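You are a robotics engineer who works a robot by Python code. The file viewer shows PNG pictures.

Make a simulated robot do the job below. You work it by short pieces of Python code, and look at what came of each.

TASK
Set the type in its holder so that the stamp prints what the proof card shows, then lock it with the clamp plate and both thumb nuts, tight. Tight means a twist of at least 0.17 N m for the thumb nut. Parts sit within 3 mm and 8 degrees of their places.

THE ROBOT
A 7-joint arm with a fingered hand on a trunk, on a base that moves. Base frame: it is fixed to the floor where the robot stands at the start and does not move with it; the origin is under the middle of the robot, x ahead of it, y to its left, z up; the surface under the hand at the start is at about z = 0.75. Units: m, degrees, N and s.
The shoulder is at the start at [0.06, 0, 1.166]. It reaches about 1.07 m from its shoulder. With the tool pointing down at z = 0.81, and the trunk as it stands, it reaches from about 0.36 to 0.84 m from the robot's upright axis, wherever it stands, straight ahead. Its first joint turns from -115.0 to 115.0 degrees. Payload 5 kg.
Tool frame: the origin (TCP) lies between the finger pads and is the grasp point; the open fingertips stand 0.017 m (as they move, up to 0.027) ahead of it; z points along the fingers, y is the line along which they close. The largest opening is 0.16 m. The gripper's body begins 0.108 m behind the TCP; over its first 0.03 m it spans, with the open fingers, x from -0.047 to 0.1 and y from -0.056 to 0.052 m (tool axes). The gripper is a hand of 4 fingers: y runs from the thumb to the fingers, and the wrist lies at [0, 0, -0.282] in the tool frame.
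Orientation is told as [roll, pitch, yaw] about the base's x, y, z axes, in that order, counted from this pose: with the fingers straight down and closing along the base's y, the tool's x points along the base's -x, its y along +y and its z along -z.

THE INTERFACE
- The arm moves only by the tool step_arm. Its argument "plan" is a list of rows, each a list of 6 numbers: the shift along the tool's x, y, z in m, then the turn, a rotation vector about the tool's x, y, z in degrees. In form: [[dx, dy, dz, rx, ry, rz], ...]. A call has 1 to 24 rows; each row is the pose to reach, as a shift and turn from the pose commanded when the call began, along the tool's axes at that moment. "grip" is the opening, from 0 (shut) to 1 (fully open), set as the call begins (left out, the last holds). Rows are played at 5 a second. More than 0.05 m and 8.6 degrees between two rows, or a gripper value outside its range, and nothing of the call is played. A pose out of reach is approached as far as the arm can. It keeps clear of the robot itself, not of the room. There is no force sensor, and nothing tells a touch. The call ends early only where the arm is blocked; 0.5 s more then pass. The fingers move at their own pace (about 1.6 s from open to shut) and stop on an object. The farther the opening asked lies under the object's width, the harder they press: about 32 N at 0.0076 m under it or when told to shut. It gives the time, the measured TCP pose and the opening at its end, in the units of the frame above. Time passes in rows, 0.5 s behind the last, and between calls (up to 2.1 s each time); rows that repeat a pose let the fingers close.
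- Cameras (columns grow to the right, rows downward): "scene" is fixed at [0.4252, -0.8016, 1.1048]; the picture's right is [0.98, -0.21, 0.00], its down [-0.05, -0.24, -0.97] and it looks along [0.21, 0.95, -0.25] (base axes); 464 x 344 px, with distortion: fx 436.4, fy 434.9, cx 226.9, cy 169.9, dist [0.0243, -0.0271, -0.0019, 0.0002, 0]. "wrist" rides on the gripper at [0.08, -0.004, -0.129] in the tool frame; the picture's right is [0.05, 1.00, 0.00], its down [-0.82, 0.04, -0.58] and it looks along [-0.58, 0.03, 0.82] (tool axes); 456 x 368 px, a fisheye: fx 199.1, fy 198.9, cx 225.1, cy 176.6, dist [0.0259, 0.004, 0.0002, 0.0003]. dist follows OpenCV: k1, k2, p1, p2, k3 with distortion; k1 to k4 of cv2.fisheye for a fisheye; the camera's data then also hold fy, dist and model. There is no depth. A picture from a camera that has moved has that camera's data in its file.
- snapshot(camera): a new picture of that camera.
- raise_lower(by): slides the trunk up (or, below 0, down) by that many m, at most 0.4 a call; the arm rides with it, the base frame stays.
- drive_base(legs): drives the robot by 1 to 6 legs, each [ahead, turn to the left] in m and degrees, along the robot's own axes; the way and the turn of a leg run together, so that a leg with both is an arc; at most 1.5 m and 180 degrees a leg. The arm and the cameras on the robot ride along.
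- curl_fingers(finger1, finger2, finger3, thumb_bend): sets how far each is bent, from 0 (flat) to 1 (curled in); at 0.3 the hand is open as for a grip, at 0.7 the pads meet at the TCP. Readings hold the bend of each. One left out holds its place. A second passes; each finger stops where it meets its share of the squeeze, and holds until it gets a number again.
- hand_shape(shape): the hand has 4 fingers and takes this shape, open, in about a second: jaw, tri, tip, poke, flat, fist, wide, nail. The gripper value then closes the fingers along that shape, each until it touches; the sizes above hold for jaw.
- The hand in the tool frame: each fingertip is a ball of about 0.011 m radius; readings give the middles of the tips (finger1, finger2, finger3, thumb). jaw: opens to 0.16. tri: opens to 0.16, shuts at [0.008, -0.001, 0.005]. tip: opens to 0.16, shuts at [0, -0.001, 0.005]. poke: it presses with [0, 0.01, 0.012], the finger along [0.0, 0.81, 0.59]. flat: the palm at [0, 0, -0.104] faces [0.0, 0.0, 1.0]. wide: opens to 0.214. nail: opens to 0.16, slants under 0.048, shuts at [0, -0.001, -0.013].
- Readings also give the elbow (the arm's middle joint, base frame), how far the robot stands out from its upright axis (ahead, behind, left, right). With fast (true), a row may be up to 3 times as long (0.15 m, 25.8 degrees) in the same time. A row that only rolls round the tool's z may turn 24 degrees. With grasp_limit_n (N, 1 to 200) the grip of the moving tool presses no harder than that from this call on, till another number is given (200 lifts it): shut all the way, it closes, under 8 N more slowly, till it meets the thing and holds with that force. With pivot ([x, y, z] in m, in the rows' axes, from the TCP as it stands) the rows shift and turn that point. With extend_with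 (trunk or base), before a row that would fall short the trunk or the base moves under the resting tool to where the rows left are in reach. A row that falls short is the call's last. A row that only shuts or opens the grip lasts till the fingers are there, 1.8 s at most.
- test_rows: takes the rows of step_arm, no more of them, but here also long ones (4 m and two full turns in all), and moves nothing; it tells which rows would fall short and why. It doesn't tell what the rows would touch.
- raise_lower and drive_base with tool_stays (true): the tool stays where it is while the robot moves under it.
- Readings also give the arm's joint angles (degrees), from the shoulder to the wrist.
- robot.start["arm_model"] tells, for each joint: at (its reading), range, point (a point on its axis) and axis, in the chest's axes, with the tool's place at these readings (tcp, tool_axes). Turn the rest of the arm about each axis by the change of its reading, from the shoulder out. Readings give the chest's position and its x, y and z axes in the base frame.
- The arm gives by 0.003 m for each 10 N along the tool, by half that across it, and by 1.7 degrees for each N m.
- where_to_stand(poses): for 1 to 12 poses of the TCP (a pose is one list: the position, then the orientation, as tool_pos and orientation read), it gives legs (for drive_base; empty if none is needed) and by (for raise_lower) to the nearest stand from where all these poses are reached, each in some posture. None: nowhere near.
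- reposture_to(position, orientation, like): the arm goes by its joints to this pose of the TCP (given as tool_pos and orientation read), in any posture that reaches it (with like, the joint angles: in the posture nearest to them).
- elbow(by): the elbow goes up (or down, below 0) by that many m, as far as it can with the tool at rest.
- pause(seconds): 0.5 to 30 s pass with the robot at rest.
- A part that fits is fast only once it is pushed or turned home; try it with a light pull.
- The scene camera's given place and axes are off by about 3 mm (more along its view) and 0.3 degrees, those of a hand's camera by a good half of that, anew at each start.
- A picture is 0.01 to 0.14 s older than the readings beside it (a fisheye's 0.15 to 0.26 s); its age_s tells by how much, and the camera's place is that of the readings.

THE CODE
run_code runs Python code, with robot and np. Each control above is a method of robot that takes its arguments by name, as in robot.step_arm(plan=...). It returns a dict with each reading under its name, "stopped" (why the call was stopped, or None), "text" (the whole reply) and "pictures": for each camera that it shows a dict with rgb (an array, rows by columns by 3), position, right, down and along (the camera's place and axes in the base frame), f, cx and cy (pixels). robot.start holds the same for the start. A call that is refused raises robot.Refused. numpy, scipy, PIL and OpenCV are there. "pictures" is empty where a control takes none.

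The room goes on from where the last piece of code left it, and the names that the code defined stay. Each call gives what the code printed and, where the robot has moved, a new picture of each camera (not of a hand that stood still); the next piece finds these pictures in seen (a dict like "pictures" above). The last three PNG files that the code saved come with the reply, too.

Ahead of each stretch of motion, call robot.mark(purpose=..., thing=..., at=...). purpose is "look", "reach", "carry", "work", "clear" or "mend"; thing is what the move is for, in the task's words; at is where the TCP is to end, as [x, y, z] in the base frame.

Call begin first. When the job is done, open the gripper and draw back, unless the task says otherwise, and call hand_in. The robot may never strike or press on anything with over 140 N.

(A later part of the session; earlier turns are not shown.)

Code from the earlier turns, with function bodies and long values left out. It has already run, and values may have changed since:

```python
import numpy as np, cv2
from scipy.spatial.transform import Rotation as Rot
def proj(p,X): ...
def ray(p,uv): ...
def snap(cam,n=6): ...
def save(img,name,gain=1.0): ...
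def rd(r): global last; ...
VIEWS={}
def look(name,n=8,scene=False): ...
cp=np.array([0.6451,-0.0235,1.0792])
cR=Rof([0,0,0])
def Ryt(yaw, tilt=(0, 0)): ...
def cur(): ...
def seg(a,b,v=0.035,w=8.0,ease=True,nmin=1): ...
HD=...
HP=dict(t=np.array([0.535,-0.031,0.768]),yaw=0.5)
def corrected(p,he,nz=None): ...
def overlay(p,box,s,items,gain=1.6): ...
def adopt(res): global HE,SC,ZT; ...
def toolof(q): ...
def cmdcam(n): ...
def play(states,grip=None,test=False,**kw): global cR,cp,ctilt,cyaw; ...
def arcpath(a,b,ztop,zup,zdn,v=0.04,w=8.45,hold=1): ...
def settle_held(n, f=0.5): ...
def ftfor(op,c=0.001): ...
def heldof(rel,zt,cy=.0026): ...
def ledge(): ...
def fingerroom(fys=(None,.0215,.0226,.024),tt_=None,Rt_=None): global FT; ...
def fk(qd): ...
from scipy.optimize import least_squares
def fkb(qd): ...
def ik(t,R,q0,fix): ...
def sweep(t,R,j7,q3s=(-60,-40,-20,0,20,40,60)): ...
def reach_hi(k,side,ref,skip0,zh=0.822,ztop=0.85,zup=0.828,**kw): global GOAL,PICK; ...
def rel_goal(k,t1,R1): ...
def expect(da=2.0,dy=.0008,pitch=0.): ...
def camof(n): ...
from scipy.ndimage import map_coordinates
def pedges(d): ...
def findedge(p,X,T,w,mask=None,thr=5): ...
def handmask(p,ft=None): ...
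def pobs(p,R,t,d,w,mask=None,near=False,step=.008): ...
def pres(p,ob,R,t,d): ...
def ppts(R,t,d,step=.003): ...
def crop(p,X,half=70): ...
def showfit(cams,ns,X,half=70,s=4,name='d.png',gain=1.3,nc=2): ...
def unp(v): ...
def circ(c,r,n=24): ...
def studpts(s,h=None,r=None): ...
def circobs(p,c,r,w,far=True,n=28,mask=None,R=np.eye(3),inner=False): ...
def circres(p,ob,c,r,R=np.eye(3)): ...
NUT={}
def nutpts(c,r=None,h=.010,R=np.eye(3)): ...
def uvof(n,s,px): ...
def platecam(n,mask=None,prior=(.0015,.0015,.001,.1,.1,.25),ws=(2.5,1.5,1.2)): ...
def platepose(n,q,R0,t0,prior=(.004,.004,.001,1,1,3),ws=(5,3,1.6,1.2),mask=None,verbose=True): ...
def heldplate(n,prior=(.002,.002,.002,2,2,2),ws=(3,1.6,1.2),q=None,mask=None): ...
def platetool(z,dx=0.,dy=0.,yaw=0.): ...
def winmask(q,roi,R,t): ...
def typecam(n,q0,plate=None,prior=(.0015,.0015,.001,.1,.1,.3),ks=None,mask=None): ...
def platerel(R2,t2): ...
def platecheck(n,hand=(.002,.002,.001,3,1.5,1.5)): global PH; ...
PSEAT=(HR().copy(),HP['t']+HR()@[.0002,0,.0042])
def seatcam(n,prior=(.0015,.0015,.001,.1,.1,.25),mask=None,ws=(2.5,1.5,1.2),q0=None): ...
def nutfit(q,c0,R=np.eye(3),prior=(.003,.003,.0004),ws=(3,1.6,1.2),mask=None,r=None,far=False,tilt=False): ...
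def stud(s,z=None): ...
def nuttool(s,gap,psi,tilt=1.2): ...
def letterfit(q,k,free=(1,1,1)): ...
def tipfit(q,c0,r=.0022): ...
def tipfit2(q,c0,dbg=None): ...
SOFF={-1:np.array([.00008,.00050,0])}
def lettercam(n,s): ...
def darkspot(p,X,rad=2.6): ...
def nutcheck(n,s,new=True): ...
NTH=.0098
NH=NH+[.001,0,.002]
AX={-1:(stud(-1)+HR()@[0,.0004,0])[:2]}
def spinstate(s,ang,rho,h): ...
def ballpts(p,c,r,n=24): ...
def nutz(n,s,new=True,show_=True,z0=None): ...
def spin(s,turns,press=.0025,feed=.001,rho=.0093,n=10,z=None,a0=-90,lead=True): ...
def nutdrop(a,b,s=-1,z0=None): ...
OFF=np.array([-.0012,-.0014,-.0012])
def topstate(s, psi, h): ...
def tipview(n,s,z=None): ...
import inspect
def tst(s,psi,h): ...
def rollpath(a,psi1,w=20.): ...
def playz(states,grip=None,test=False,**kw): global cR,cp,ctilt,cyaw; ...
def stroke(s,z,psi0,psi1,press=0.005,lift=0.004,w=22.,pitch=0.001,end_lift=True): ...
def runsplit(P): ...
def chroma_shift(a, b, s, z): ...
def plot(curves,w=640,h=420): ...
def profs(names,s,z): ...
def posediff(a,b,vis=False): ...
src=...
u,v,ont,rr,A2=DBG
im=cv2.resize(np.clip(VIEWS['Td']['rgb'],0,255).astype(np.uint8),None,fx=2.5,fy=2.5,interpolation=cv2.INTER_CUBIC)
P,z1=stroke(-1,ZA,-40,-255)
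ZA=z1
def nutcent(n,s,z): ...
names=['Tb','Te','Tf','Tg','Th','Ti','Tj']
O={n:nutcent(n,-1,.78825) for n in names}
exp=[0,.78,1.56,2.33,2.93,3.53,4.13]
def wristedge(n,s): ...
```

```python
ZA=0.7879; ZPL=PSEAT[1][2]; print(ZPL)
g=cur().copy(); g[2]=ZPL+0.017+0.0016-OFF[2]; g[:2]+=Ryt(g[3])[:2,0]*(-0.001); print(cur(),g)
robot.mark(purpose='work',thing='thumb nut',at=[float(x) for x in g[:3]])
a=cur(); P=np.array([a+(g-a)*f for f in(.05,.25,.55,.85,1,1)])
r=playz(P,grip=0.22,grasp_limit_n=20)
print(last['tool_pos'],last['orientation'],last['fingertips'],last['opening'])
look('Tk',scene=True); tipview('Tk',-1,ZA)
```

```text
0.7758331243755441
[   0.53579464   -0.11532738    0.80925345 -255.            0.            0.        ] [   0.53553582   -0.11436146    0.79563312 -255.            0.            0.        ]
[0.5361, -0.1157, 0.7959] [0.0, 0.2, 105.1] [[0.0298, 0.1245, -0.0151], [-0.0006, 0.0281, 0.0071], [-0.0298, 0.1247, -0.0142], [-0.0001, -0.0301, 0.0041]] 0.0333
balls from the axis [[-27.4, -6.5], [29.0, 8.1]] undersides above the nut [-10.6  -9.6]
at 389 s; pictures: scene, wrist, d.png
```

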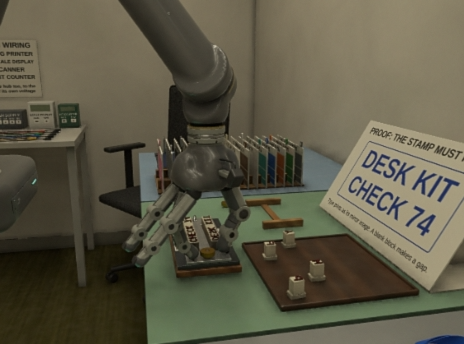

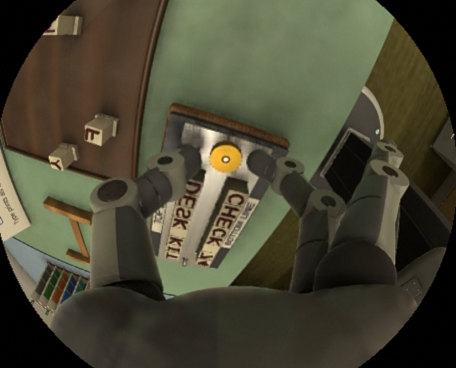

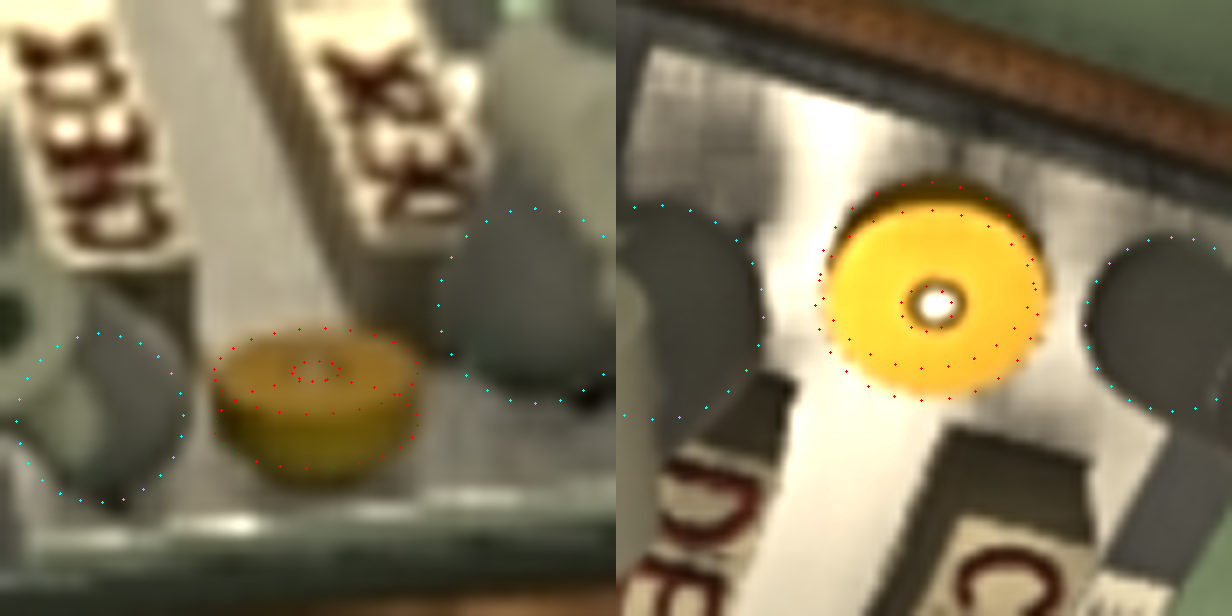

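```python
g=cur().copy(); g[2]-=0.0023; g[:2]+=Ryt(g[3])[:2,1]*0.001
robot.mark(purpose='work',thing='thumb nut',at=[float(x) for x in g[:3]])
r=playz([g,g,g,g],grip=0.0,grasp_limit_n=20)
print(last['tool_pos'],last['orientation'],last['fingertips'],last['opening'],last['bend'])
look('Tl',scene=True); tipview('Tl',-1,ZA)
b=g.copy(); b[3]=-295; PT=seg(g,b,w=7); print(playz(PT,test=True)['text'])
```

```text
[0.5357, -0.1143, 0.7949] [-0.2, 0.3, 105.1] [[0.0297, 0.1203, -0.0111], [0.0002, 0.0203, 0.0068], [-0.0297, 0.1188, -0.0102], [0.0013, -0.0212, 0.0038]] 0.0188 [0.05, 0.65, 0.06, 0.65]
balls from the axis [[-20.6, -5.5], [19.8, 4.1]] undersides above the nut [-12.6 -11.6]
every row is in reach
fingertips at the last pose, as now bent (base frame): [[0.413, -0.092, 0.803], [0.517, -0.107, 0.786], [0.44, -0.038, 0.802], [0.554, -0.125, 0.788]]
at 390 s; pictures: scene, wrist, d.png
```

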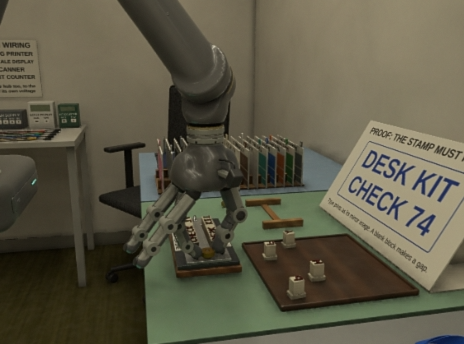

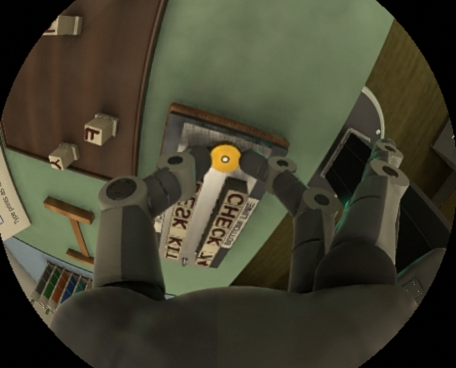

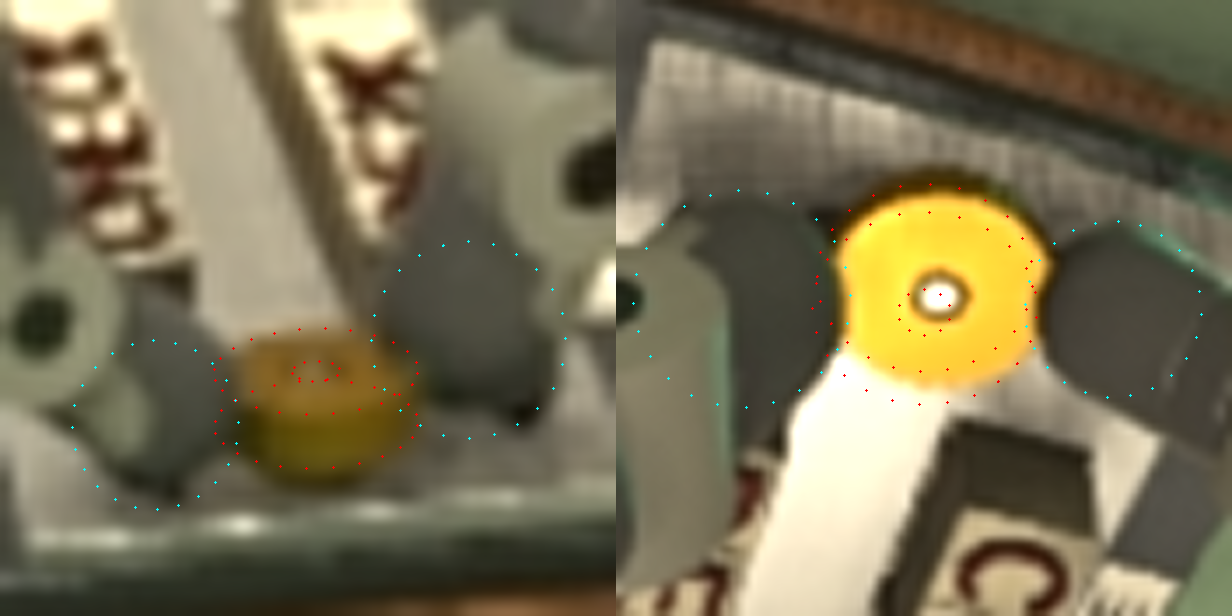

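```python
a=cur(); b=a.copy(); b[3]=-275; b[2]-=0.001
robot.mark(purpose='work',thing='thumb nut',at=[float(x) for x in b[:3]])
r=playz(np.vstack([seg(a,b,w=6,ease=False),b]))
print(last['tool_pos'],last['orientation'],last['fingertips'],last['opening'],last['bend'],last['joint angles'])
look('Tm',scene=True); tipview('Tm',-1,ZA)
pa,pb=[corrected(VIEWS[n],SC) for n in('Tks','Tms')]; c=crop(pa,stud(-1)[None]+[0,.05,0],50)
save(np.hstack([overlay(p,c,6,[],1.8) for p in (pa,pb)]),'e.png')
```

```text
[0.5359, -0.1143, 0.7946] [0.0, -0.1, 85.5] [[0.0302, 0.1027, 0.002], [0.0002, 0.0203, 0.0068], [-0.0302, 0.097, 0.0043], [-0.0006, -0.0207, 0.0029]] 0.0193 [0.18, 0.66, 0.25, 0.65] [6.6, 19.6, -10.0, 124.1, -5.3, 42.6, 152.8]
balls from the axis [[-21.3, 1.5], [19.6, -1.3]] undersides above the nut [-13.6 -11.7]
at 391 s; pictures: scene, wrist, d.png, e.png
```

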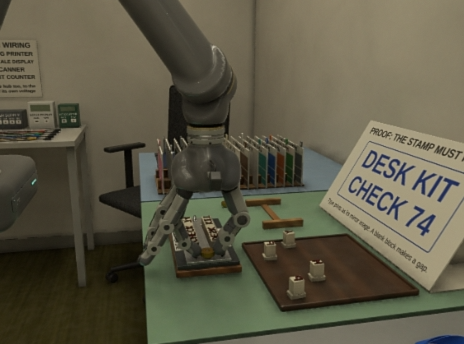

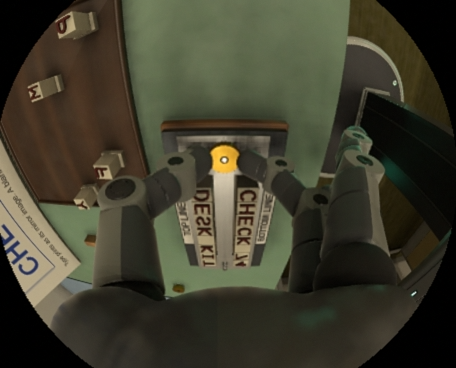

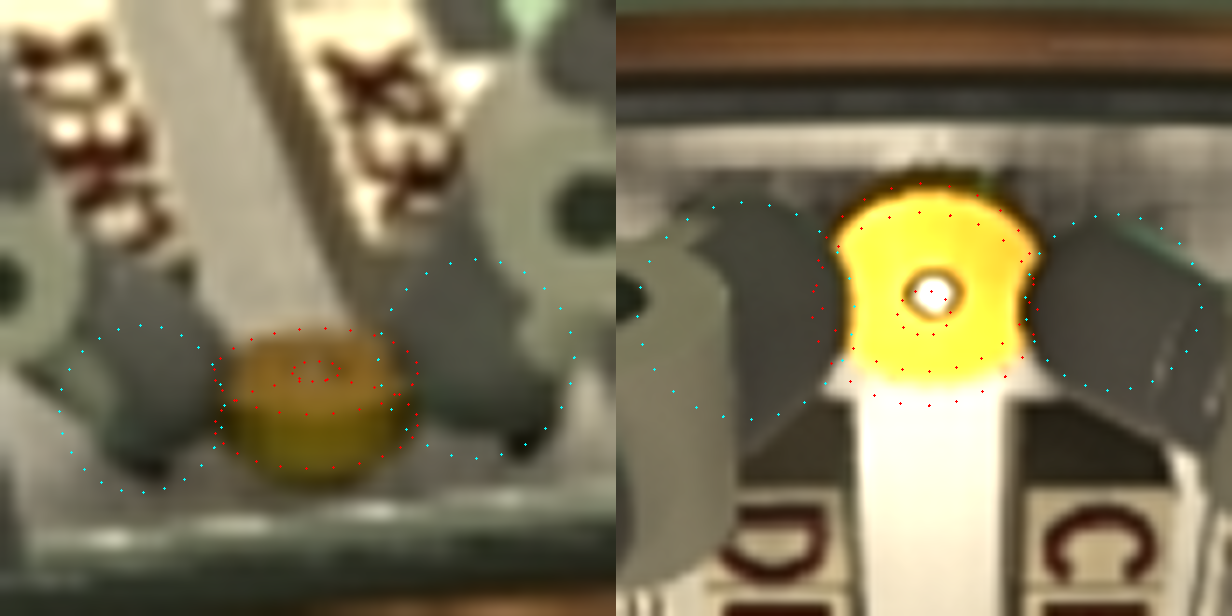

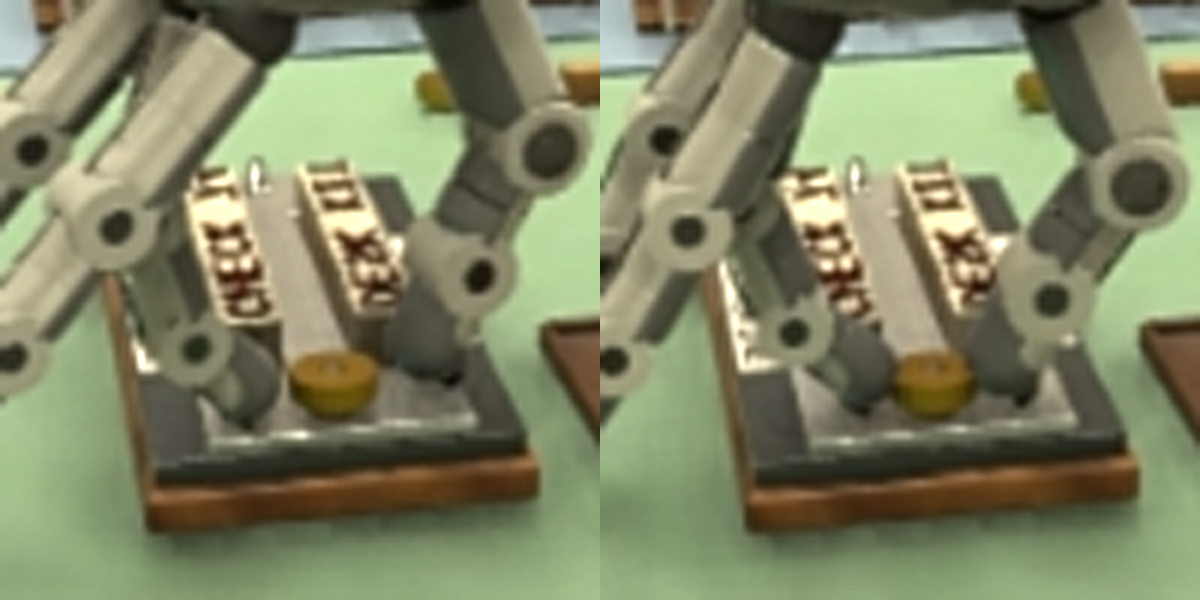

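```python
a=cur(); b=a.copy(); b[3]=-292
robot.mark(purpose='work',thing='thumb nut',at=[float(x) for x in b[:3]])
r=playz(np.vstack([seg(a,b,w=6,ease=False),b]))
print(last['tool_pos'],last['orientation'],last['fingertips'],last['opening'],last['bend'],last['joint angles'])
look('Tn',scene=True); tipview('Tn',-1,ZA)
def posediff2(a,b,qa=None):
    qa=qa or cmdcam(a); qb=cmdcam(b); gray=lambda n:cv2.cvtColor(np.clip(VIEWS[n]['rgb'],0,255).astype(np.uint8),cv2.COLOR_RGB2GRAY); A,B=gray(a),gray(b)
    def nrm(I):
        I=np.log(I.astype(np.float32)+12); I=cv2.GaussianBlur(I,(0,0),.7)-cv2.GaussianBlur(I,(0,0),5); return np.clip(128+I*150,0,255).astype(np.uint8)
    m=np.zeros(A.shape,np.uint8); cv2.circle(m,(225,177),215,1,-1); m[272:]=0
    cv2.fillPoly(m,[np.array([[86,280],[84,172],[160,138],[250,132],[300,148],[330,170],[332,112],[410,125],[430,200],[410,280],[285,280],[288,220],[245,185],[205,182],[168,215],[172,280]])],0)
    def rays(q,U): return np.array([ray(q,x) for x in U])
    def depth(q,D):
        D=D/np.linalg.norm(D,axis=1)[:,None]; d=np.where(D[:,2]<-.1,(q['position'][2]-.77)/np.maximum(-D[:,2],.1),1.); X=q['position']+D*d[:,None]
        ont=(X[:,0]>.46)&(X[:,0]<.95)&(abs(X[:,1])<.5)&(D[:,2]<-.1); return D,np.where(ont,1/d,1/1.2),np.where(ont,.14/d,.8)
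    A2,B2=nrm(A),nrm(B); pts=cv2.goodFeaturesToTrack(A2,250,.02,5,mask=m)[:,0].astype(float); D,rho0,sr=depth(qa,rays(qa,pts)); U=[];V=[];I=[]
    gy,gx=np.mgrid[-6:7,-6:7]; win=np.exp(-(gx**2+gy**2)/40.)
    for i,(u,d_,r_) in enumerate(zip(pts,D,rho0)):
        X=qa['position']+d_/r_; v=proj(qb,X[None])[0]
        if not(8<v[0]<447 and 8<v[1]<359) or not m[int(v[1]),int(v[0])]: continue
        nb=rays(qa,[u+[1,0],u+[0,1]]); nb=qa['position']+nb*((X-qa['position'])[2]/nb[:,2])[:,None] if d_[2]<-.1 and r_>1 else qa['position']+nb/np.linalg.norm(nb,axis=1)[:,None]/r_
        J=(proj(qb,nb)-v).T; T=cv2.remap(A2.astype(np.float32),(u[0]+gx).astype(np.float32),(u[1]+gy).astype(np.float32),cv2.INTER_CUBIC); Bf=B2.astype(np.float32); ox,oy=J[0,0]*gx+J[0,1]*gy,J[1,0]*gx+J[1,1]*gy
        def ncc(w):
            S=map_coordinates(Bf,[w[1]+oy,w[0]+ox],order=1); S=S-np.average(S,weights=win); T0=T-np.average(T,weights=win); return (S*T0*win).sum()/np.sqrt((S*S*win).sum()*(T0*T0*win).sum()+1e-6)
        G=[(ncc(v+[dx,dy]),dx,dy) for dx in range(-4,5) for dy in range(-4,5)]; c,dx,dy=max(G)
        if c<.8: continue
        from scipy.optimize import minimize
        o=minimize(lambda w:-ncc(w),v+[dx,dy],method='Nelder-Mead',options=dict(xatol=.02,fatol=1e-4,initial_simplex=v+[dx,dy]+np.array([[0,0],[.4,0],[0,.4]])))
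        if -o.fun>.9: I.append(i); V.append(o.x)
    D,rho0,sr,v=D[I],rho0[I],sr[I],np.array(V); t1,R1=toolof(qb)
    def cam(z):
        R=Rot.from_rotvec(z[3:6],degrees=True).as_matrix(); q=dict(qb); q['position']=t1+z[:3]*1e-3+R@(qb['position']-t1)
        for k in('right','down','along'): q[k]=R@np.array(qb[k])
        return q
    def res(z):
        q=cam(z); f0=proj(q,qa['position']+D/rho0[:,None]); g=proj(q,qa['position']+D/(rho0+sr)[:,None])-f0; r=v-f0; k=(r*g).sum(1)/((g*g).sum(1)+.15**2); return np.r_[((r-g*k[:,None])/.15).ravel(),k]
    o=least_squares(res,np.zeros(6)+1e-3,loss='soft_l1',f_scale=2,x_scale=[1,1,1,.1,.1,.1]); o=least_squares(res,o.x,loss='cauchy',f_scale=1.5,x_scale=[1,1,1,.1,.1,.1]); sd=np.sqrt(np.diag(np.linalg.inv(o.jac.T@o.jac)))
    print(a,b,len(v),'beyond the command: shift mm',np.round(o.x[:3],2),'turn deg',np.round(o.x[3:],3),'+-',np.round(sd[3:],3)); return o.x
posediff2('Tk','Tl'); posediff2('Tk','Tm'); posediff2('Tk','Tn'); posediff2('Tm','Tn');
```

```text
[0.5361, -0.1145, 0.7937] [-0.4, -0.2, 68.6] [[0.0302, 0.1027, 0.002], [-0.0005, 0.0185, 0.0057], [-0.0303, 0.0959, 0.0038], [-0.0006, -0.0207, 0.0029]] 0.0193 [0.18, 0.66, 0.26, 0.65] [3.0, 19.7, -14.0, 124.4, -2.5, 42.3, 167.5]
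balls from the axis [[-18.0, 7.3], [18.4, -7.3]] undersides above the nut [-12.5 -11.7]
Tk Tl 120 beyond the command: shift mm [0.32 0.31 2.43] turn deg [ 0.003 -0.246 -0.048] +- [0.019 0.02  0.015]
Tk Tm 29 beyond the command: shift mm [-1.94  0.2   2.17] turn deg [ 0.267 -0.459  0.899] +- [0.092 0.074 0.068]
Tk Tn 3 beyond the command: shift mm [-23.98   6.46  -2.95] turn deg [-11.819 -51.903 -10.484] +- [348.683 201.145 224.517]
Tm Tn 25 beyond the command: shift mm [0.59 2.   0.07] turn deg [0.072 0.094 2.069] +- [0.135 0.071 0.126]
at 392 s; pictures: scene, wrist, d.png
```

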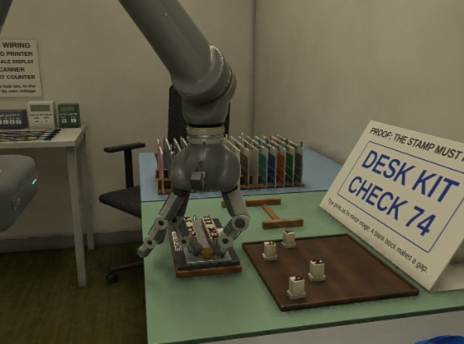

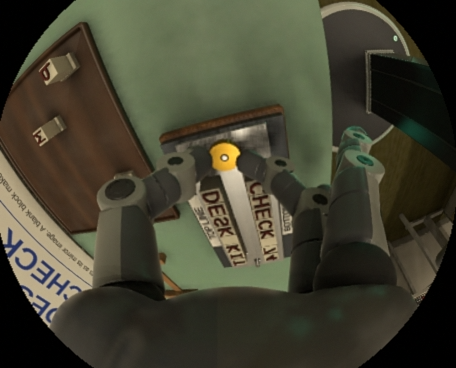

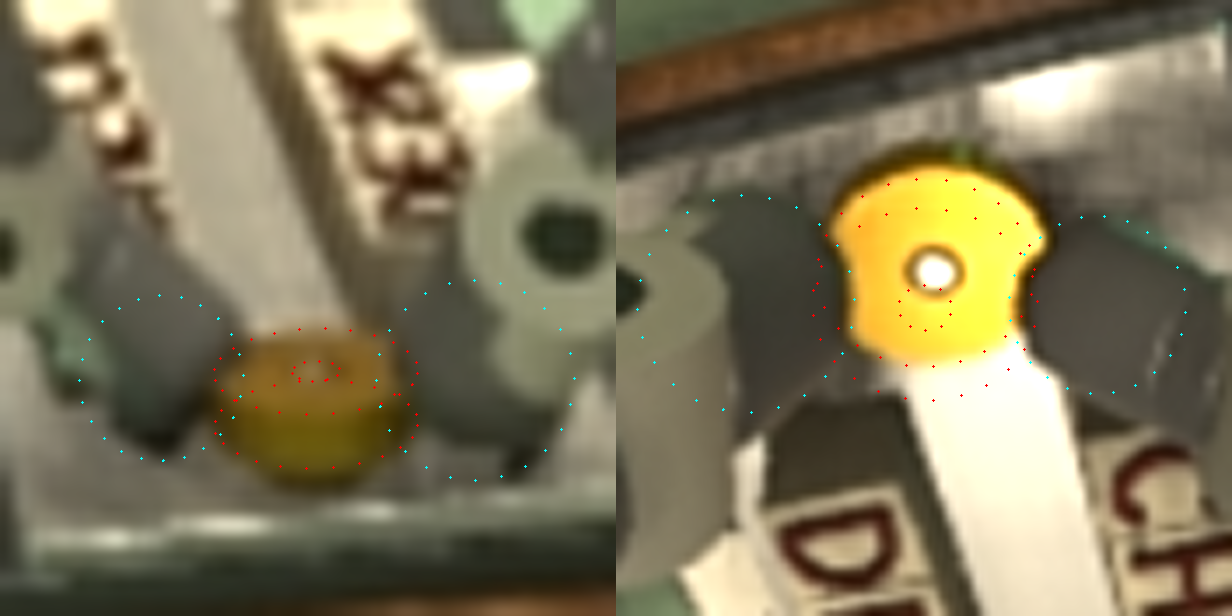

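```python
a=cur(); b=a.copy(); b[2]+=0.0065
robot.mark(purpose='clear',thing='thumb nut',at=[float(x) for x in b[:3]])
r=playz([a+(b-a)*.3,a+(b-a)*.7,b,b],grip=0.19)
print(last['tool_pos'],last['orientation'],last['fingertips'],last['opening'],last['bend'],last['joint angles'])
look('To',scene=True); tipview('To',-1,ZA)
posediff('Tn','To'); posediff2('Tn','To');
```

```text
[0.5352, -0.116, 0.7974] [-0.1, -0.2, 68.0] [[0.03, 0.1154, -0.0074], [0.0003, 0.0244, 0.0073], [-0.03, 0.1183, -0.0095], [-0.0003, -0.028, 0.0039]] 0.0296 [0.08, 0.63, 0.07, 0.62] [-1.6, 19.8, -19.4, 124.2, -0.3, 43.5, 165.1]
balls from the axis [[-23.8, 8.8], [25.0, -10.3]] undersides above the nut [-7.6 -6.2]
Tn To 57 shift mm [-1.86 -3.26  3.5 ] turn deg [ 0.055  0.075 -3.12 ] +- [0.027 0.027 0.019]
Tn To 67 beyond the command: shift mm [ 2.97  2.8  -4.23] turn deg [-1.983  0.704 -1.08 ] +- [0.358 0.138 0.066]
at 393 s; pictures: scene, wrist, d.png
```

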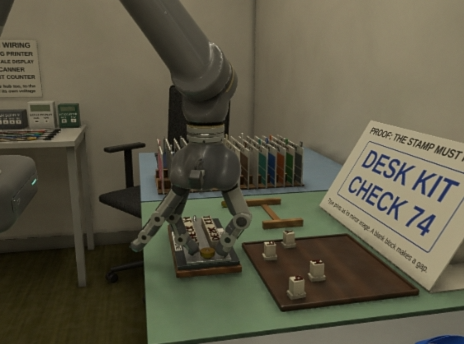

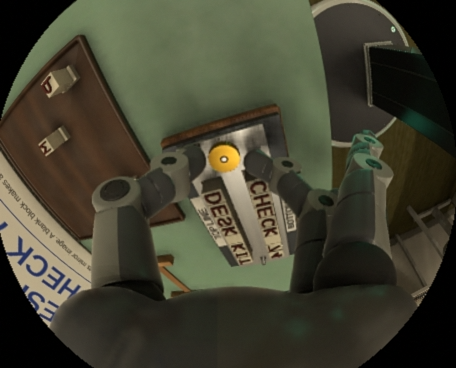

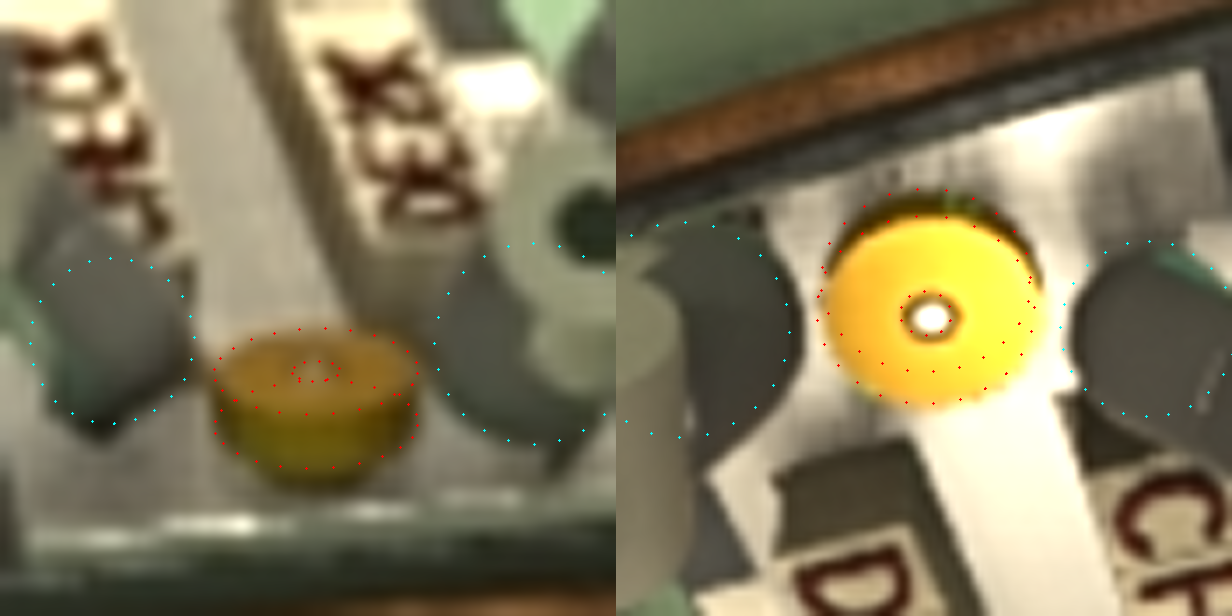

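```python
AM=robot.start['arm_model']
def fkq(q):
    R=np.eye(3); t=np.zeros(3)
    for a0,qq,p,ax in zip(AM['at'],q,AM['point'],AM['axis']):
        ax=np.array(ax)/np.linalg.norm(ax); Ri=Rot.from_rotvec(ax*(qq-a0),degrees=True).as_matrix(); ti=np.array(p)-Ri@p; t=R@ti+t; R=R@Ri
    return R@np.array(AM['tcp'])+t,R@np.array(AM['tool_axes']).T
for n in ['Td','Te','Ti','Tj','Tk','Tl','Tm','Tn','To']:
    rr=VIEWS[n]['read']; t,R=fkq(rr['joint angles']); Rc=VIEWS[n]['cmd'][1]
    print(n,'FK-cmd',np.round(Rot.from_matrix(R@Rc.T).as_rotvec(degrees=True),2),np.round((t+rr['chest position']-VIEWS[n]['cmd'][0])*1e3,1),'read-cmd',np.round((np.array(rr['tool_pos'])-VIEWS[n]['cmd'][0])*1e3,1),rr['orientation'],rr['robot x, y, heading'],rr['chest position'],VIEWS[n].get('age_s'))
A=[cv2.resize(np.clip(VIEWS[n]['rgb'],0,255).astype(np.uint8),None,fx=2,fy=2,interpolation=cv2.INTER_CUBIC) for n in('Tn','To')]
g=[cv2.cvtColor(a,cv2.COLOR_RGB2GRAY) for a in A]; save(np.dstack([g[0],g[1],g[1]]),'e.png')
```

```text
Td FK-cmd [-0.2   0.35 -0.16] [-1.  -2.6  0.3] read-cmd [-0.8 -2.4  2.7] [0.4, 0.0, 124.8] [0.0619, -0.0011, 0.1] [0.0595, -0.0004, 1.0151] 0.174
Te FK-cmd [ 0.01  0.14 -0.06] [ 0.1 -0.8 -0.6] read-cmd [ 0.7 -1.5 -1.7] [0.2, -0.1, 125.0] [0.0619, -0.0011, 0.1] [0.0595, -0.0004, 1.017] 0.196
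Ti FK-cmd [ 0.1  -0.19 -0.03] [ 0.4 -1.9 -0.9] read-cmd [ 0.5 -0.4 -1.5] [-0.2, 0.0, 104.9] [0.0619, -0.0011, 0.1] [0.0609, -0.0003, 1.0159] 0.181
Tj FK-cmd [-0.23 -0.13  0.07] [ 0.   0.3 -0.2] read-cmd [-0.4 -0.4 -1.3] [-0.1, 0.3, 105.2] [0.0619, -0.0011, 0.1] [0.0595, 0.0013, 1.0163] 0.197
Tk FK-cmd [-0.23 -0.16  0.06] [ 0.4 -1.8 -0.4] read-cmd [ 0.6 -1.3  0.3] [0.0, 0.2, 105.1] [0.0619, -0.0011, 0.1] [0.0593, -0.0009, 1.0163] 0.185
Tl FK-cmd [-0.22 -0.31 -0.01] [ 0.2 -1.5  1.2] read-cmd [1.1 0.3 1.6] [-0.2, 0.3, 105.1] [0.0619, -0.0011, 0.1] [0.0592, -0.0006, 1.0162] 0.188
Tm FK-cmd [ 0.07 -0.07  0.51] [ 0.9 -1.9  1.7] read-cmd [1.3 0.3 2.3] [0.0, -0.1, 85.5] [0.0619, -0.0011, 0.1] [0.0596, -0.0011, 1.0159] 0.175
Tn FK-cmd [ 0.23 -0.41  0.53] [ 1.  -0.4  1.5] read-cmd [1.5 0.1 1.4] [-0.4, -0.2, 68.6] [0.0619, -0.0011, 0.1] [0.0596, -0.0009, 1.0159] 0.177
To FK-cmd [ 0.16 -0.18  0.12] [ 0.2 -3.  -1.7] read-cmd [ 0.6 -1.4 -1.4] [-0.1, -0.2, 68.0] [0.0619, -0.0011, 0.1] [0.0598, -0.0014, 1.0155] 0.197
at 393 s; pictures: e.png
```

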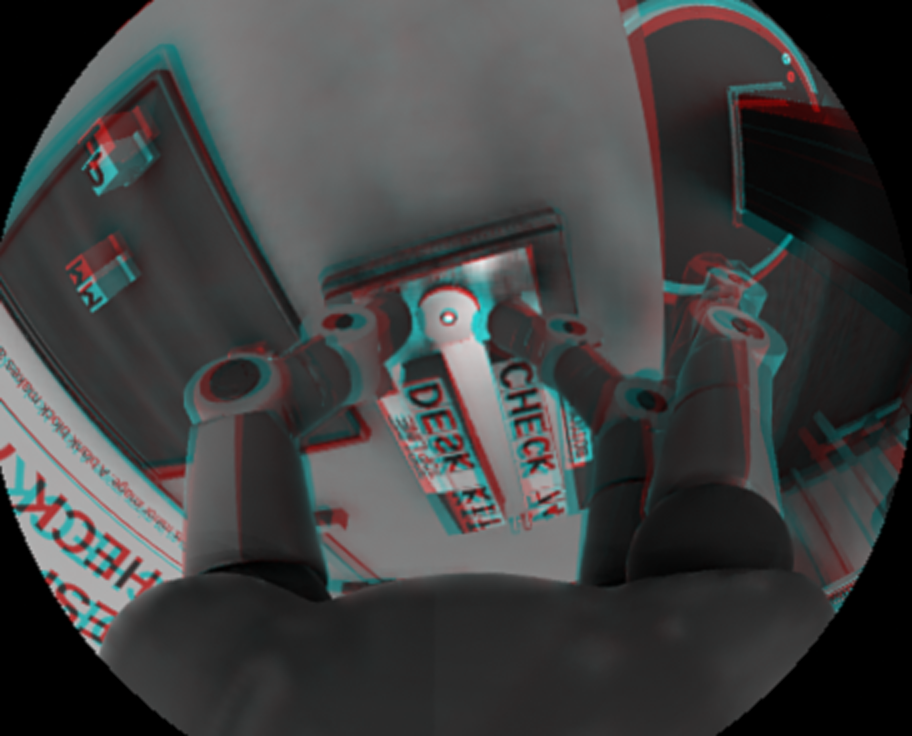

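```python
print(NUT,NH,NTH,SOFF,AX,stud(-1),stud(1),HP)
print([k for k in VIEWS if k[0] in 'NS' and not k.endswith('s')])
```

```text
{'A': array([ 0.49561682, -0.17336604,  0.76154329,  0.0124308 ,  0.0029153 ]), 'B': array([0.63689552, 0.21135278, 0.76133608, 0.0123437 , 0.0029153 ])} [-0.00008336 -0.00144202 -0.00788741] 0.0098 {-1: array([0.00008, 0.0005 , 0.     ])} {-1: array([ 0.53439464, -0.11592738])} [ 0.53438868 -0.11632734  0.78683312] [0.53701719 0.06005308 0.78683312] {'t': array([ 0.53570294, -0.02813713,  0.77163312]), 'yaw': np.float64(-0.8537906288111422)}
['S0', 'S1', 'S2', 'S3', 'SC', 'S4', 'S4b', 'S5', 'S6', 'S7', 'S8', 'Nh', 'Na', 'Np', 'Nl', 'Nc', 'Nd', 'Ne', 'Sa', 'Sb', 'Sc']
at 393 s; pictures: none, as the robot has not moved
```

```python
for n in ['Nh','Na','Np','Nl','Nc','Nd','Ne','Sa']:
    t,R=VIEWS[n]['cmd']; rr=VIEWS[n]['read']
    print(n,np.round(t,4),rr['tool_pos'],rr['orientation'],rr['shape'],rr['opening'],rr['fingertips'],rr['joint angles'][6])
p=snap('scene',4); save(cv2.resize(np.clip(p['rgb'][150:300,130:400],0,255).astype(np.uint8),None,fx=4.5,fy=4.5,interpolation=cv2.INTER_CUBIC),'e.png')
print(HD)
```

```text
Nh [ 0.4968 -0.172   0.79  ] [0.4975, -0.1719, 0.7876] [0.2, 0.1, -99.9] nail 0.0449 [[0.0294, 0.1229, -0.013], [0.0005, 0.0289, -0.0124], [-0.0298, 0.1196, -0.0113], [-0.0001, -0.0332, -0.0146]] -7.6
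Na [ 0.4972 -0.1729  0.754 ] [0.4985, -0.1739, 0.7538] [1.0, 0.1, -131.0] nail 0.0354 [[0.03, 0.1223, -0.0121], [0.0003, 0.0283, -0.0113], [-0.03, 0.1226, -0.0134], [-0.0001, -0.0301, -0.014]] 26.3
Np [ 0.4974 -0.1714  0.7526] [0.4988, -0.1731, 0.7528] [1.5, 0.1, -131.2] nail 0.0199 [[0.0301, 0.117, -0.0086], [-0.0005, 0.0183, -0.0117], [-0.0301, 0.1128, -0.0054], [-0.0002, -0.025, -0.0141]] 27.1
Nl [ 0.4974 -0.1714  0.7926] [0.4977, -0.1734, 0.7926] [1.2, 0.1, -130.9] fingers 0.1322 [[0.0296, 0.1202, -0.0112], [0.0, 0.0195, -0.0117], [-0.0299, 0.1169, -0.0077], [-0.0002, -0.0237, -0.0143]] 20.8
Nc [ 0.5371 -0.1137  0.7896] [0.5365, -0.1143, 0.7881] [1.2, 0.2, -84.0] fingers 0.1322 [[0.0296, 0.1202, -0.0112], [0.0, 0.0195, -0.0117], [-0.0299, 0.1169, -0.0077], [-0.0002, -0.0237, -0.0143]] -12.0
Nd [ 0.5376 -0.1136  0.7851] [0.5374, -0.1155, 0.7855] [1.2, 0.2, -83.9] fingers 0.1372 [[0.0297, 0.1262, -0.0158], [0.0001, 0.0172, -0.0135], [-0.03, 0.1208, -0.0118], [0.0003, -0.0237, -0.0144]] -11.7
Ne [ 0.5376 -0.1136  0.7851] [0.5389, -0.1157, 0.7866] [1.2, 0.2, -84.0] nail 0.0349 [[0.0301, 0.1249, -0.0149], [0.0002, 0.0278, -0.0115], [-0.0299, 0.1247, -0.0149], [0.0, -0.0308, -0.0142]] -11.5
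Sa [ 0.6267 -0.1194  0.8199] [0.6271, -0.1198, 0.818] [4.1, 0.1, -87.8] nail 0.1589 [[0.0301, 0.1249, -0.0149], [-0.0002, 0.0903, 0.006], [-0.0299, 0.1247, -0.0149], [0.0001, -0.0935, 0.0045]] -9.6
{'L': 0.2125, 'W': 0.106, 'sl': np.float64(0.13051950518978878), 'sw': np.float64(0.025122963795681377), 'pitch': np.float64(0.03984325323293846), 'd': 0.0056, 'bL': 0.2185, 'bW': 0.112, 'bh': 0.012, 'll': np.float64(0.09036580603365955), 'lw': np.float64(0.01315717908529174), 'lx': np.float64(0.0456652982389572), 'sy': 0.0882, 'sh': 0.0152, 'sr': 0.003, 'lz': np.float64(0.0006496810852087495), 'bev': np.float64(2.1788892138484217e-05)}
at 393 s; pictures: e.png
```

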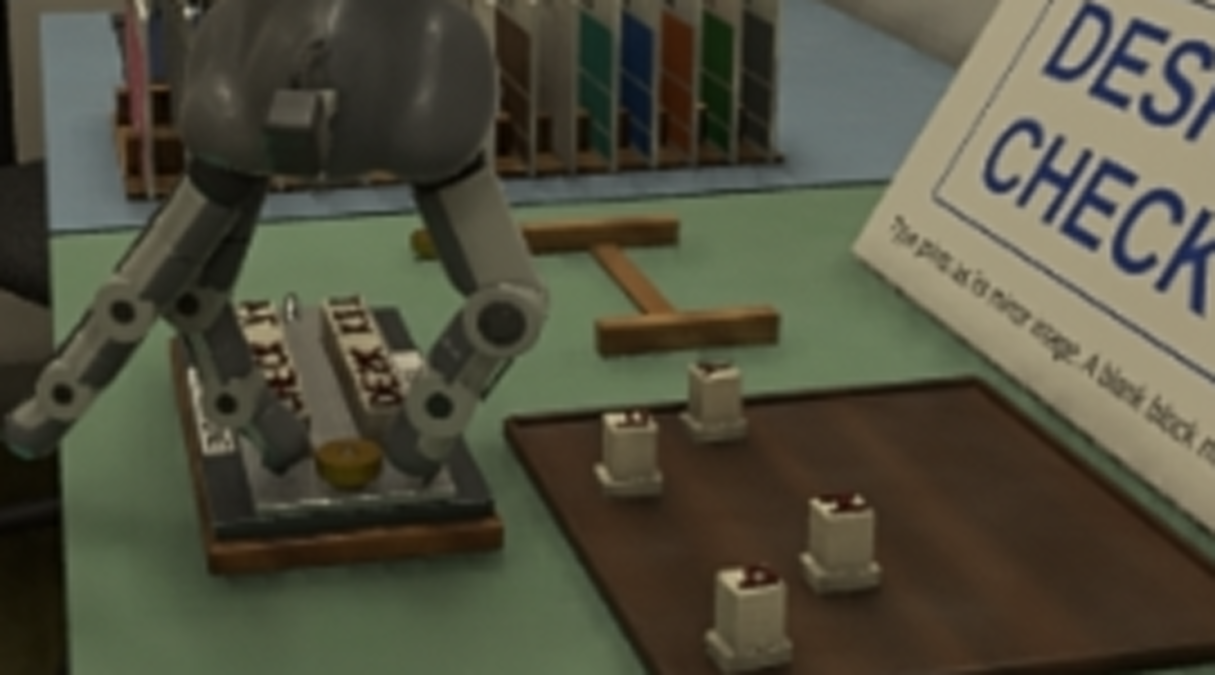

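```python
def rows_from(poses):
    return [list(np.r_[cR.T@(p-cp),Rot.from_matrix(cR.T@R).as_rotvec(degrees=True)]) for p,R in poses]
def pickstate(xy,z,psi,tilt=1.2):
    tv=-Ryt(psi)[:2,0]*tilt; R=Ryt(psi,tv); p=np.r_[xy,0]-R@np.array([0,-.0014,-.008])-OFF; p[2]=z; return np.r_[p,psi,tv]
b=pickstate(NUT['B'][:2],0.80,-232); print(b, Ryt(b[3],b[4:6])[:,1])
P=arcpath(cur(),b,0.84,0.826,0.812,v=0.042,hold=1); print(np.round(P,3)); print(play(P,test=True)['text'])
robot.mark(purpose='reach',thing='thumb nut',at=[float(NUT['B'][0]),float(NUT['B'][1]),0.752])
r=play(P); r=robot.hand_shape(shape='nail'); rd(r); print(last)
look('Bh',scene=True); q=cmdcam('Bh'); cB,_=nutfit(q,NUT['B'][:3],far=True,prior=(.004,.004,.0002))
t1,R1=toolof(q); print('nut in tool',np.round(R1.T@(cB-t1)*1e3,2))
save(overlay(q,crop(q,cB[None],30),12,[(nutpts(cB,h=.007),(255,0,0))],1.4),'d.png')
```

```text
[   0.63686052    0.2117879     0.8        -232.           -0.73879377    0.9456129 ] [-0.78783793 -0.61552645  0.02094242]
[[   0.535   -0.115    0.806 -292.       0.       0.   ]
 [   0.535   -0.115    0.816 -292.       0.       0.   ]
 [   0.535   -0.115    0.826 -292.       0.       0.   ]
 [   0.538   -0.103    0.836 -289.8     -0.027    0.035]
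 [   0.546   -0.078    0.84  -285.333   -0.082    0.105]
 [   0.557   -0.042    0.84  -278.667   -0.164    0.21 ]
 [   0.569   -0.006    0.84  -272.      -0.246    0.315]
 [   0.58     0.03     0.84  -265.333   -0.328    0.42 ]
 [   0.591    0.067    0.84  -258.667   -0.41     0.525]
 [   0.603    0.103    0.84  -252.      -0.493    0.63 ]
 [   0.614    0.139    0.84  -245.333   -0.575    0.735]
 [   0.625    0.176    0.84  -238.667   -0.657    0.841]
 [   0.633    0.2      0.832 -234.2     -0.712    0.911]
 [   0.637    0.212    0.812 -232.      -0.739    0.946]
 [   0.637    0.212    0.808 -232.      -0.739    0.946]
 [   0.637    0.212    0.802 -232.      -0.739    0.946]
 [   0.637    0.212    0.8   -232.      -0.739    0.946]
 [   0.637    0.212    0.8   -232.      -0.739    0.946]]
every row is in reach
fingertips at the last pose, as now bent (base frame): [[0.564, 0.116, 0.809], [0.617, 0.195, 0.793], [0.526, 0.162, 0.811], [0.658, 0.227, 0.795]]
{'stopped': None, 't': 397.8, 'tool_pos': [0.638, 0.2096, 0.7995], 'orientation': [1.2, 0.0, 128.1], 'opening': 0.1601, 'shape': 'nail', 'bend': [0.02, 0.31, 0.01, 0.32], 'fingertips': [[0.0312, 0.1245, -0.0147], [0.0002, 0.0893, 0.0071], [-0.0298, 0.1252, -0.0153], [0.0007, -0.0877, 0.0063]], 'joint angles': [-23.0, 33.5, -0.9, 98.8, -15.0, 57.0, 148.8], 'elbow': [0.3479, 0.0961, 1.3148], 'trunk travel left (down, up)': [-0.625, 0.365], 'robot x, y, heading': [0.0619, -0.0011, 0.1], 'stands out': [0.668, 0.302, 0.345, 0.345], 'chest position': [0.0599, -0.0013, 1.0154], 'chest axes': [[1.0, 0.0, -0.0001], [0.0, 1.0, -0.0001], [0.0001, 0.0001, 1.0]]}
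nut [0.6363 0.2112 0.7614] d [-0.57 -0.2   0.04] [-0. -0.] 23 12 mad 0.05
nut in tool [-0.2  -1.78 37.4 ]
at 398 s; pictures: scene, wrist, d.png
```

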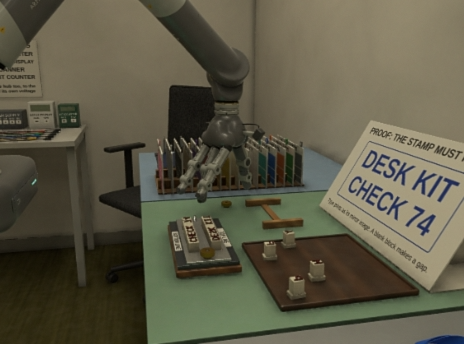

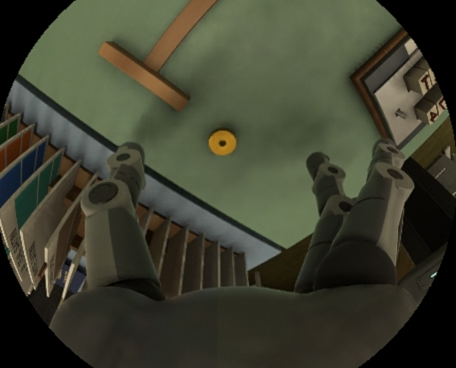

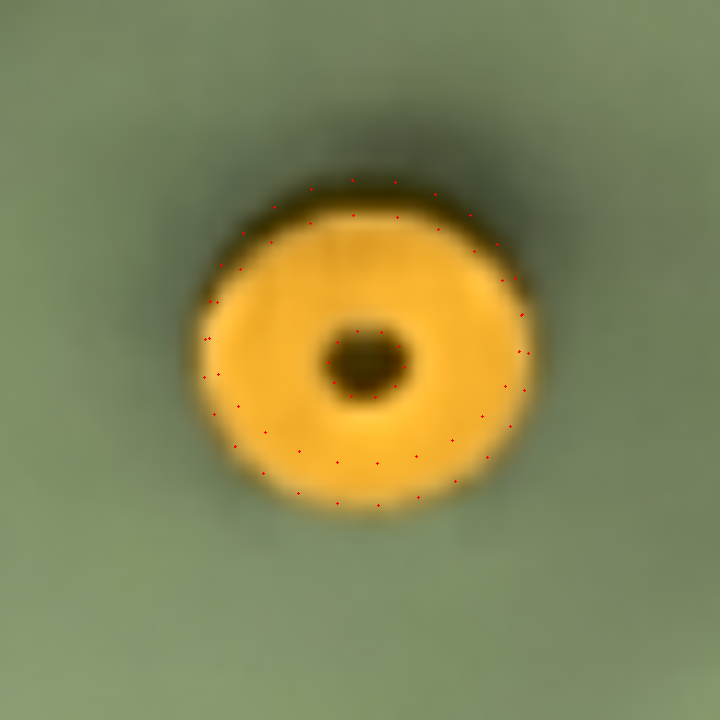

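```python
b=pickstate(cB[:2],0.7545,-232); a=cur()
P=[]
for i,z in enumerate([.798,.794,.790,.786,.782,.778,.774,.769,.763,.758,.7545,.7545]):
    s_=a+(b-a)*min(1,(i+1)/5); s_[2]=z; P.append(s_)
r=play(np.array(P),grip=0.22,grasp_limit_n=20); print(last['tool_pos'],last['orientation'],last['fingertips'],last['opening'])
look('Ba',scene=True); q=cmdcam('Ba'); c2,_=nutfit(q,cB,far=True,prior=(.004,.004,.0002)); t1,R1=toolof(q); print('nut in tool',np.round(R1.T@(c2-t1)*1e3,2))
ft=np.array(last['fingertips']); B=[t1+R1@ft[1],t1+R1@ft[3]]; p=corrected(VIEWS['Bas'],SC)
A_=overlay(q,crop(q,c2[None],44),7,[(nutpts(c2,h=.007),(255,0,0)),(np.vstack([ballpts(q,B[0],.010),ballpts(q,B[1],.012)]),(0,255,255))],1.3)
B_=overlay(p,crop(p,c2[None],22),14,[(nutpts(c2,h=.007),(255,0,0)),(np.vstack([ballpts(p,B[0],.010),ballpts(p,B[1],.012)]),(0,255,255))],1.8); save(np.hstack([B_,A_]),'d.png')
```

```text
[0.6367, 0.2107, 0.7534] [1.3, 0.0, 128.1] [[0.0302, 0.1238, -0.0147], [0.0002, 0.0272, -0.012], [-0.0301, 0.1257, -0.0156], [0.0005, -0.034, -0.0129]] 0.0358
nut [0.6361 0.2106 0.7614] d [-0.2  -0.58  0.03] [0. 0.] 22 12 mad 0.10
nut in tool [ 0.33 -0.88 -8.13]
at 401 s; pictures: scene, wrist, d.png
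```

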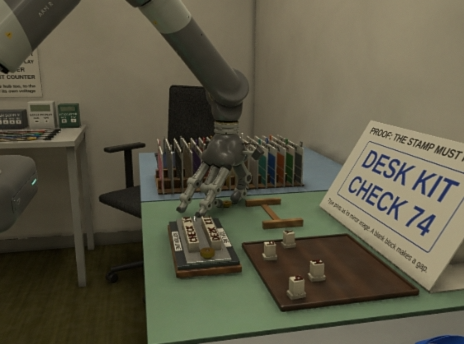

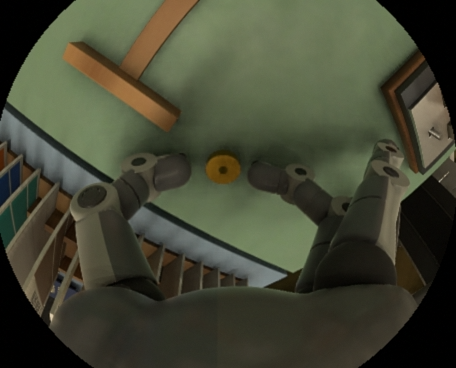

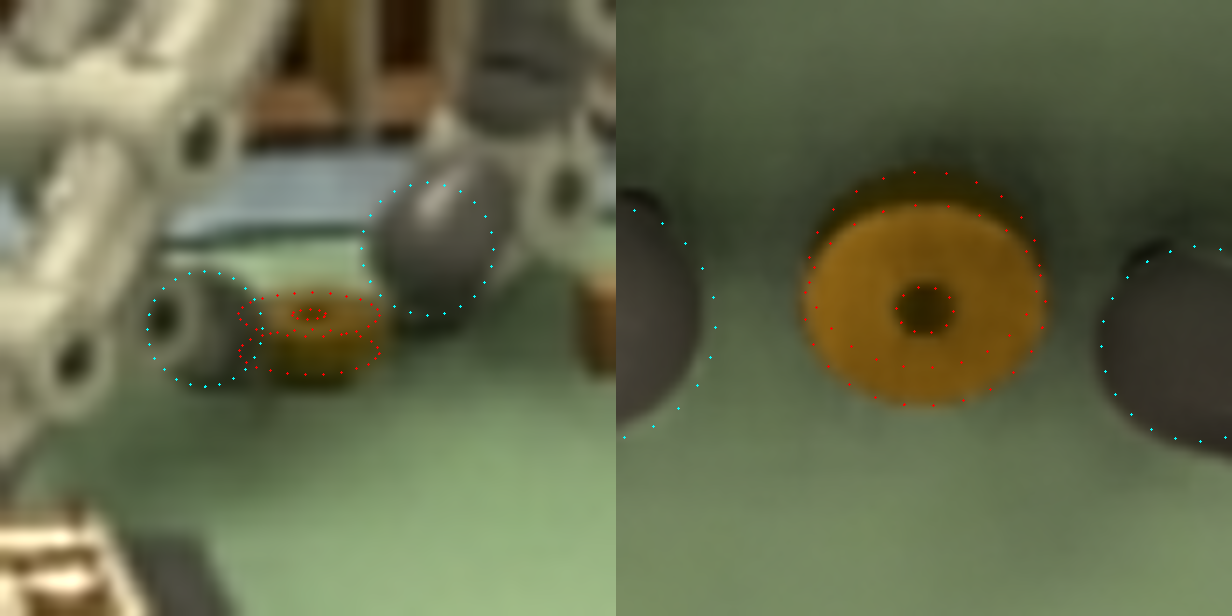

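```python
g=cur().copy(); g[2]=0.7526; g[:2]+=Ryt(g[3])[:2,0]*0.0003+Ryt(g[3])[:2,1]*0.0005
r=play([g,g,g,g,g],grip=0.0,grasp_limit_n=5); print(last['t'],last['tool_pos'],last['orientation'],last['fingertips'],last['opening'])
def holdview(n,c0):
    look(n,scene=True); q=cmdcam(n); t1,R1=toolof(q); ft=np.array(last['fingertips']); B=[t1+R1@ft[1],t1+R1@ft[3]]; p=corrected(VIEWS[n+'s'],SC)
    c2,_=nutfit(q,c0 if c0 is not None else t1+R1@NH,far=True,prior=(.003,.003,.0002)); print('nut in tool',np.round(R1.T@(c2-t1)*1e3,2))
    A_=overlay(q,crop(q,c2[None],44),7,[(nutpts(c2,h=.007),(255,0,0)),(np.vstack([ballpts(q,B[0],.010),ballpts(q,B[1],.012)]),(0,255,255))],1.3)
    B_=overlay(p,crop(p,c2[None],22),14,[(nutpts(c2,h=.007),(255,0,0)),(np.vstack([ballpts(p,B[0],.010),ballpts(p,B[1],.012)]),(0,255,255))],1.8); save(np.hstack([B_,A_]),'d.png'); return c2
c3=holdview('Bp',c2)
```

```text
402.2 [0.6374, 0.2107, 0.7523] [1.3, 0.0, 128.1] [[0.03, 0.1149, -0.0075], [0.0001, 0.0174, -0.0122], [-0.0303, 0.1156, -0.0063], [-0.0001, -0.0253, -0.0134]] 0.0184
nut [0.6375 0.211  0.7614] d [1.34 0.47 0.01] [0. 0.] 13 12 mad 0.10
nut in tool [  0.49  -2.69 -10.08]
at 402 s; pictures: scene, wrist, d.png
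```

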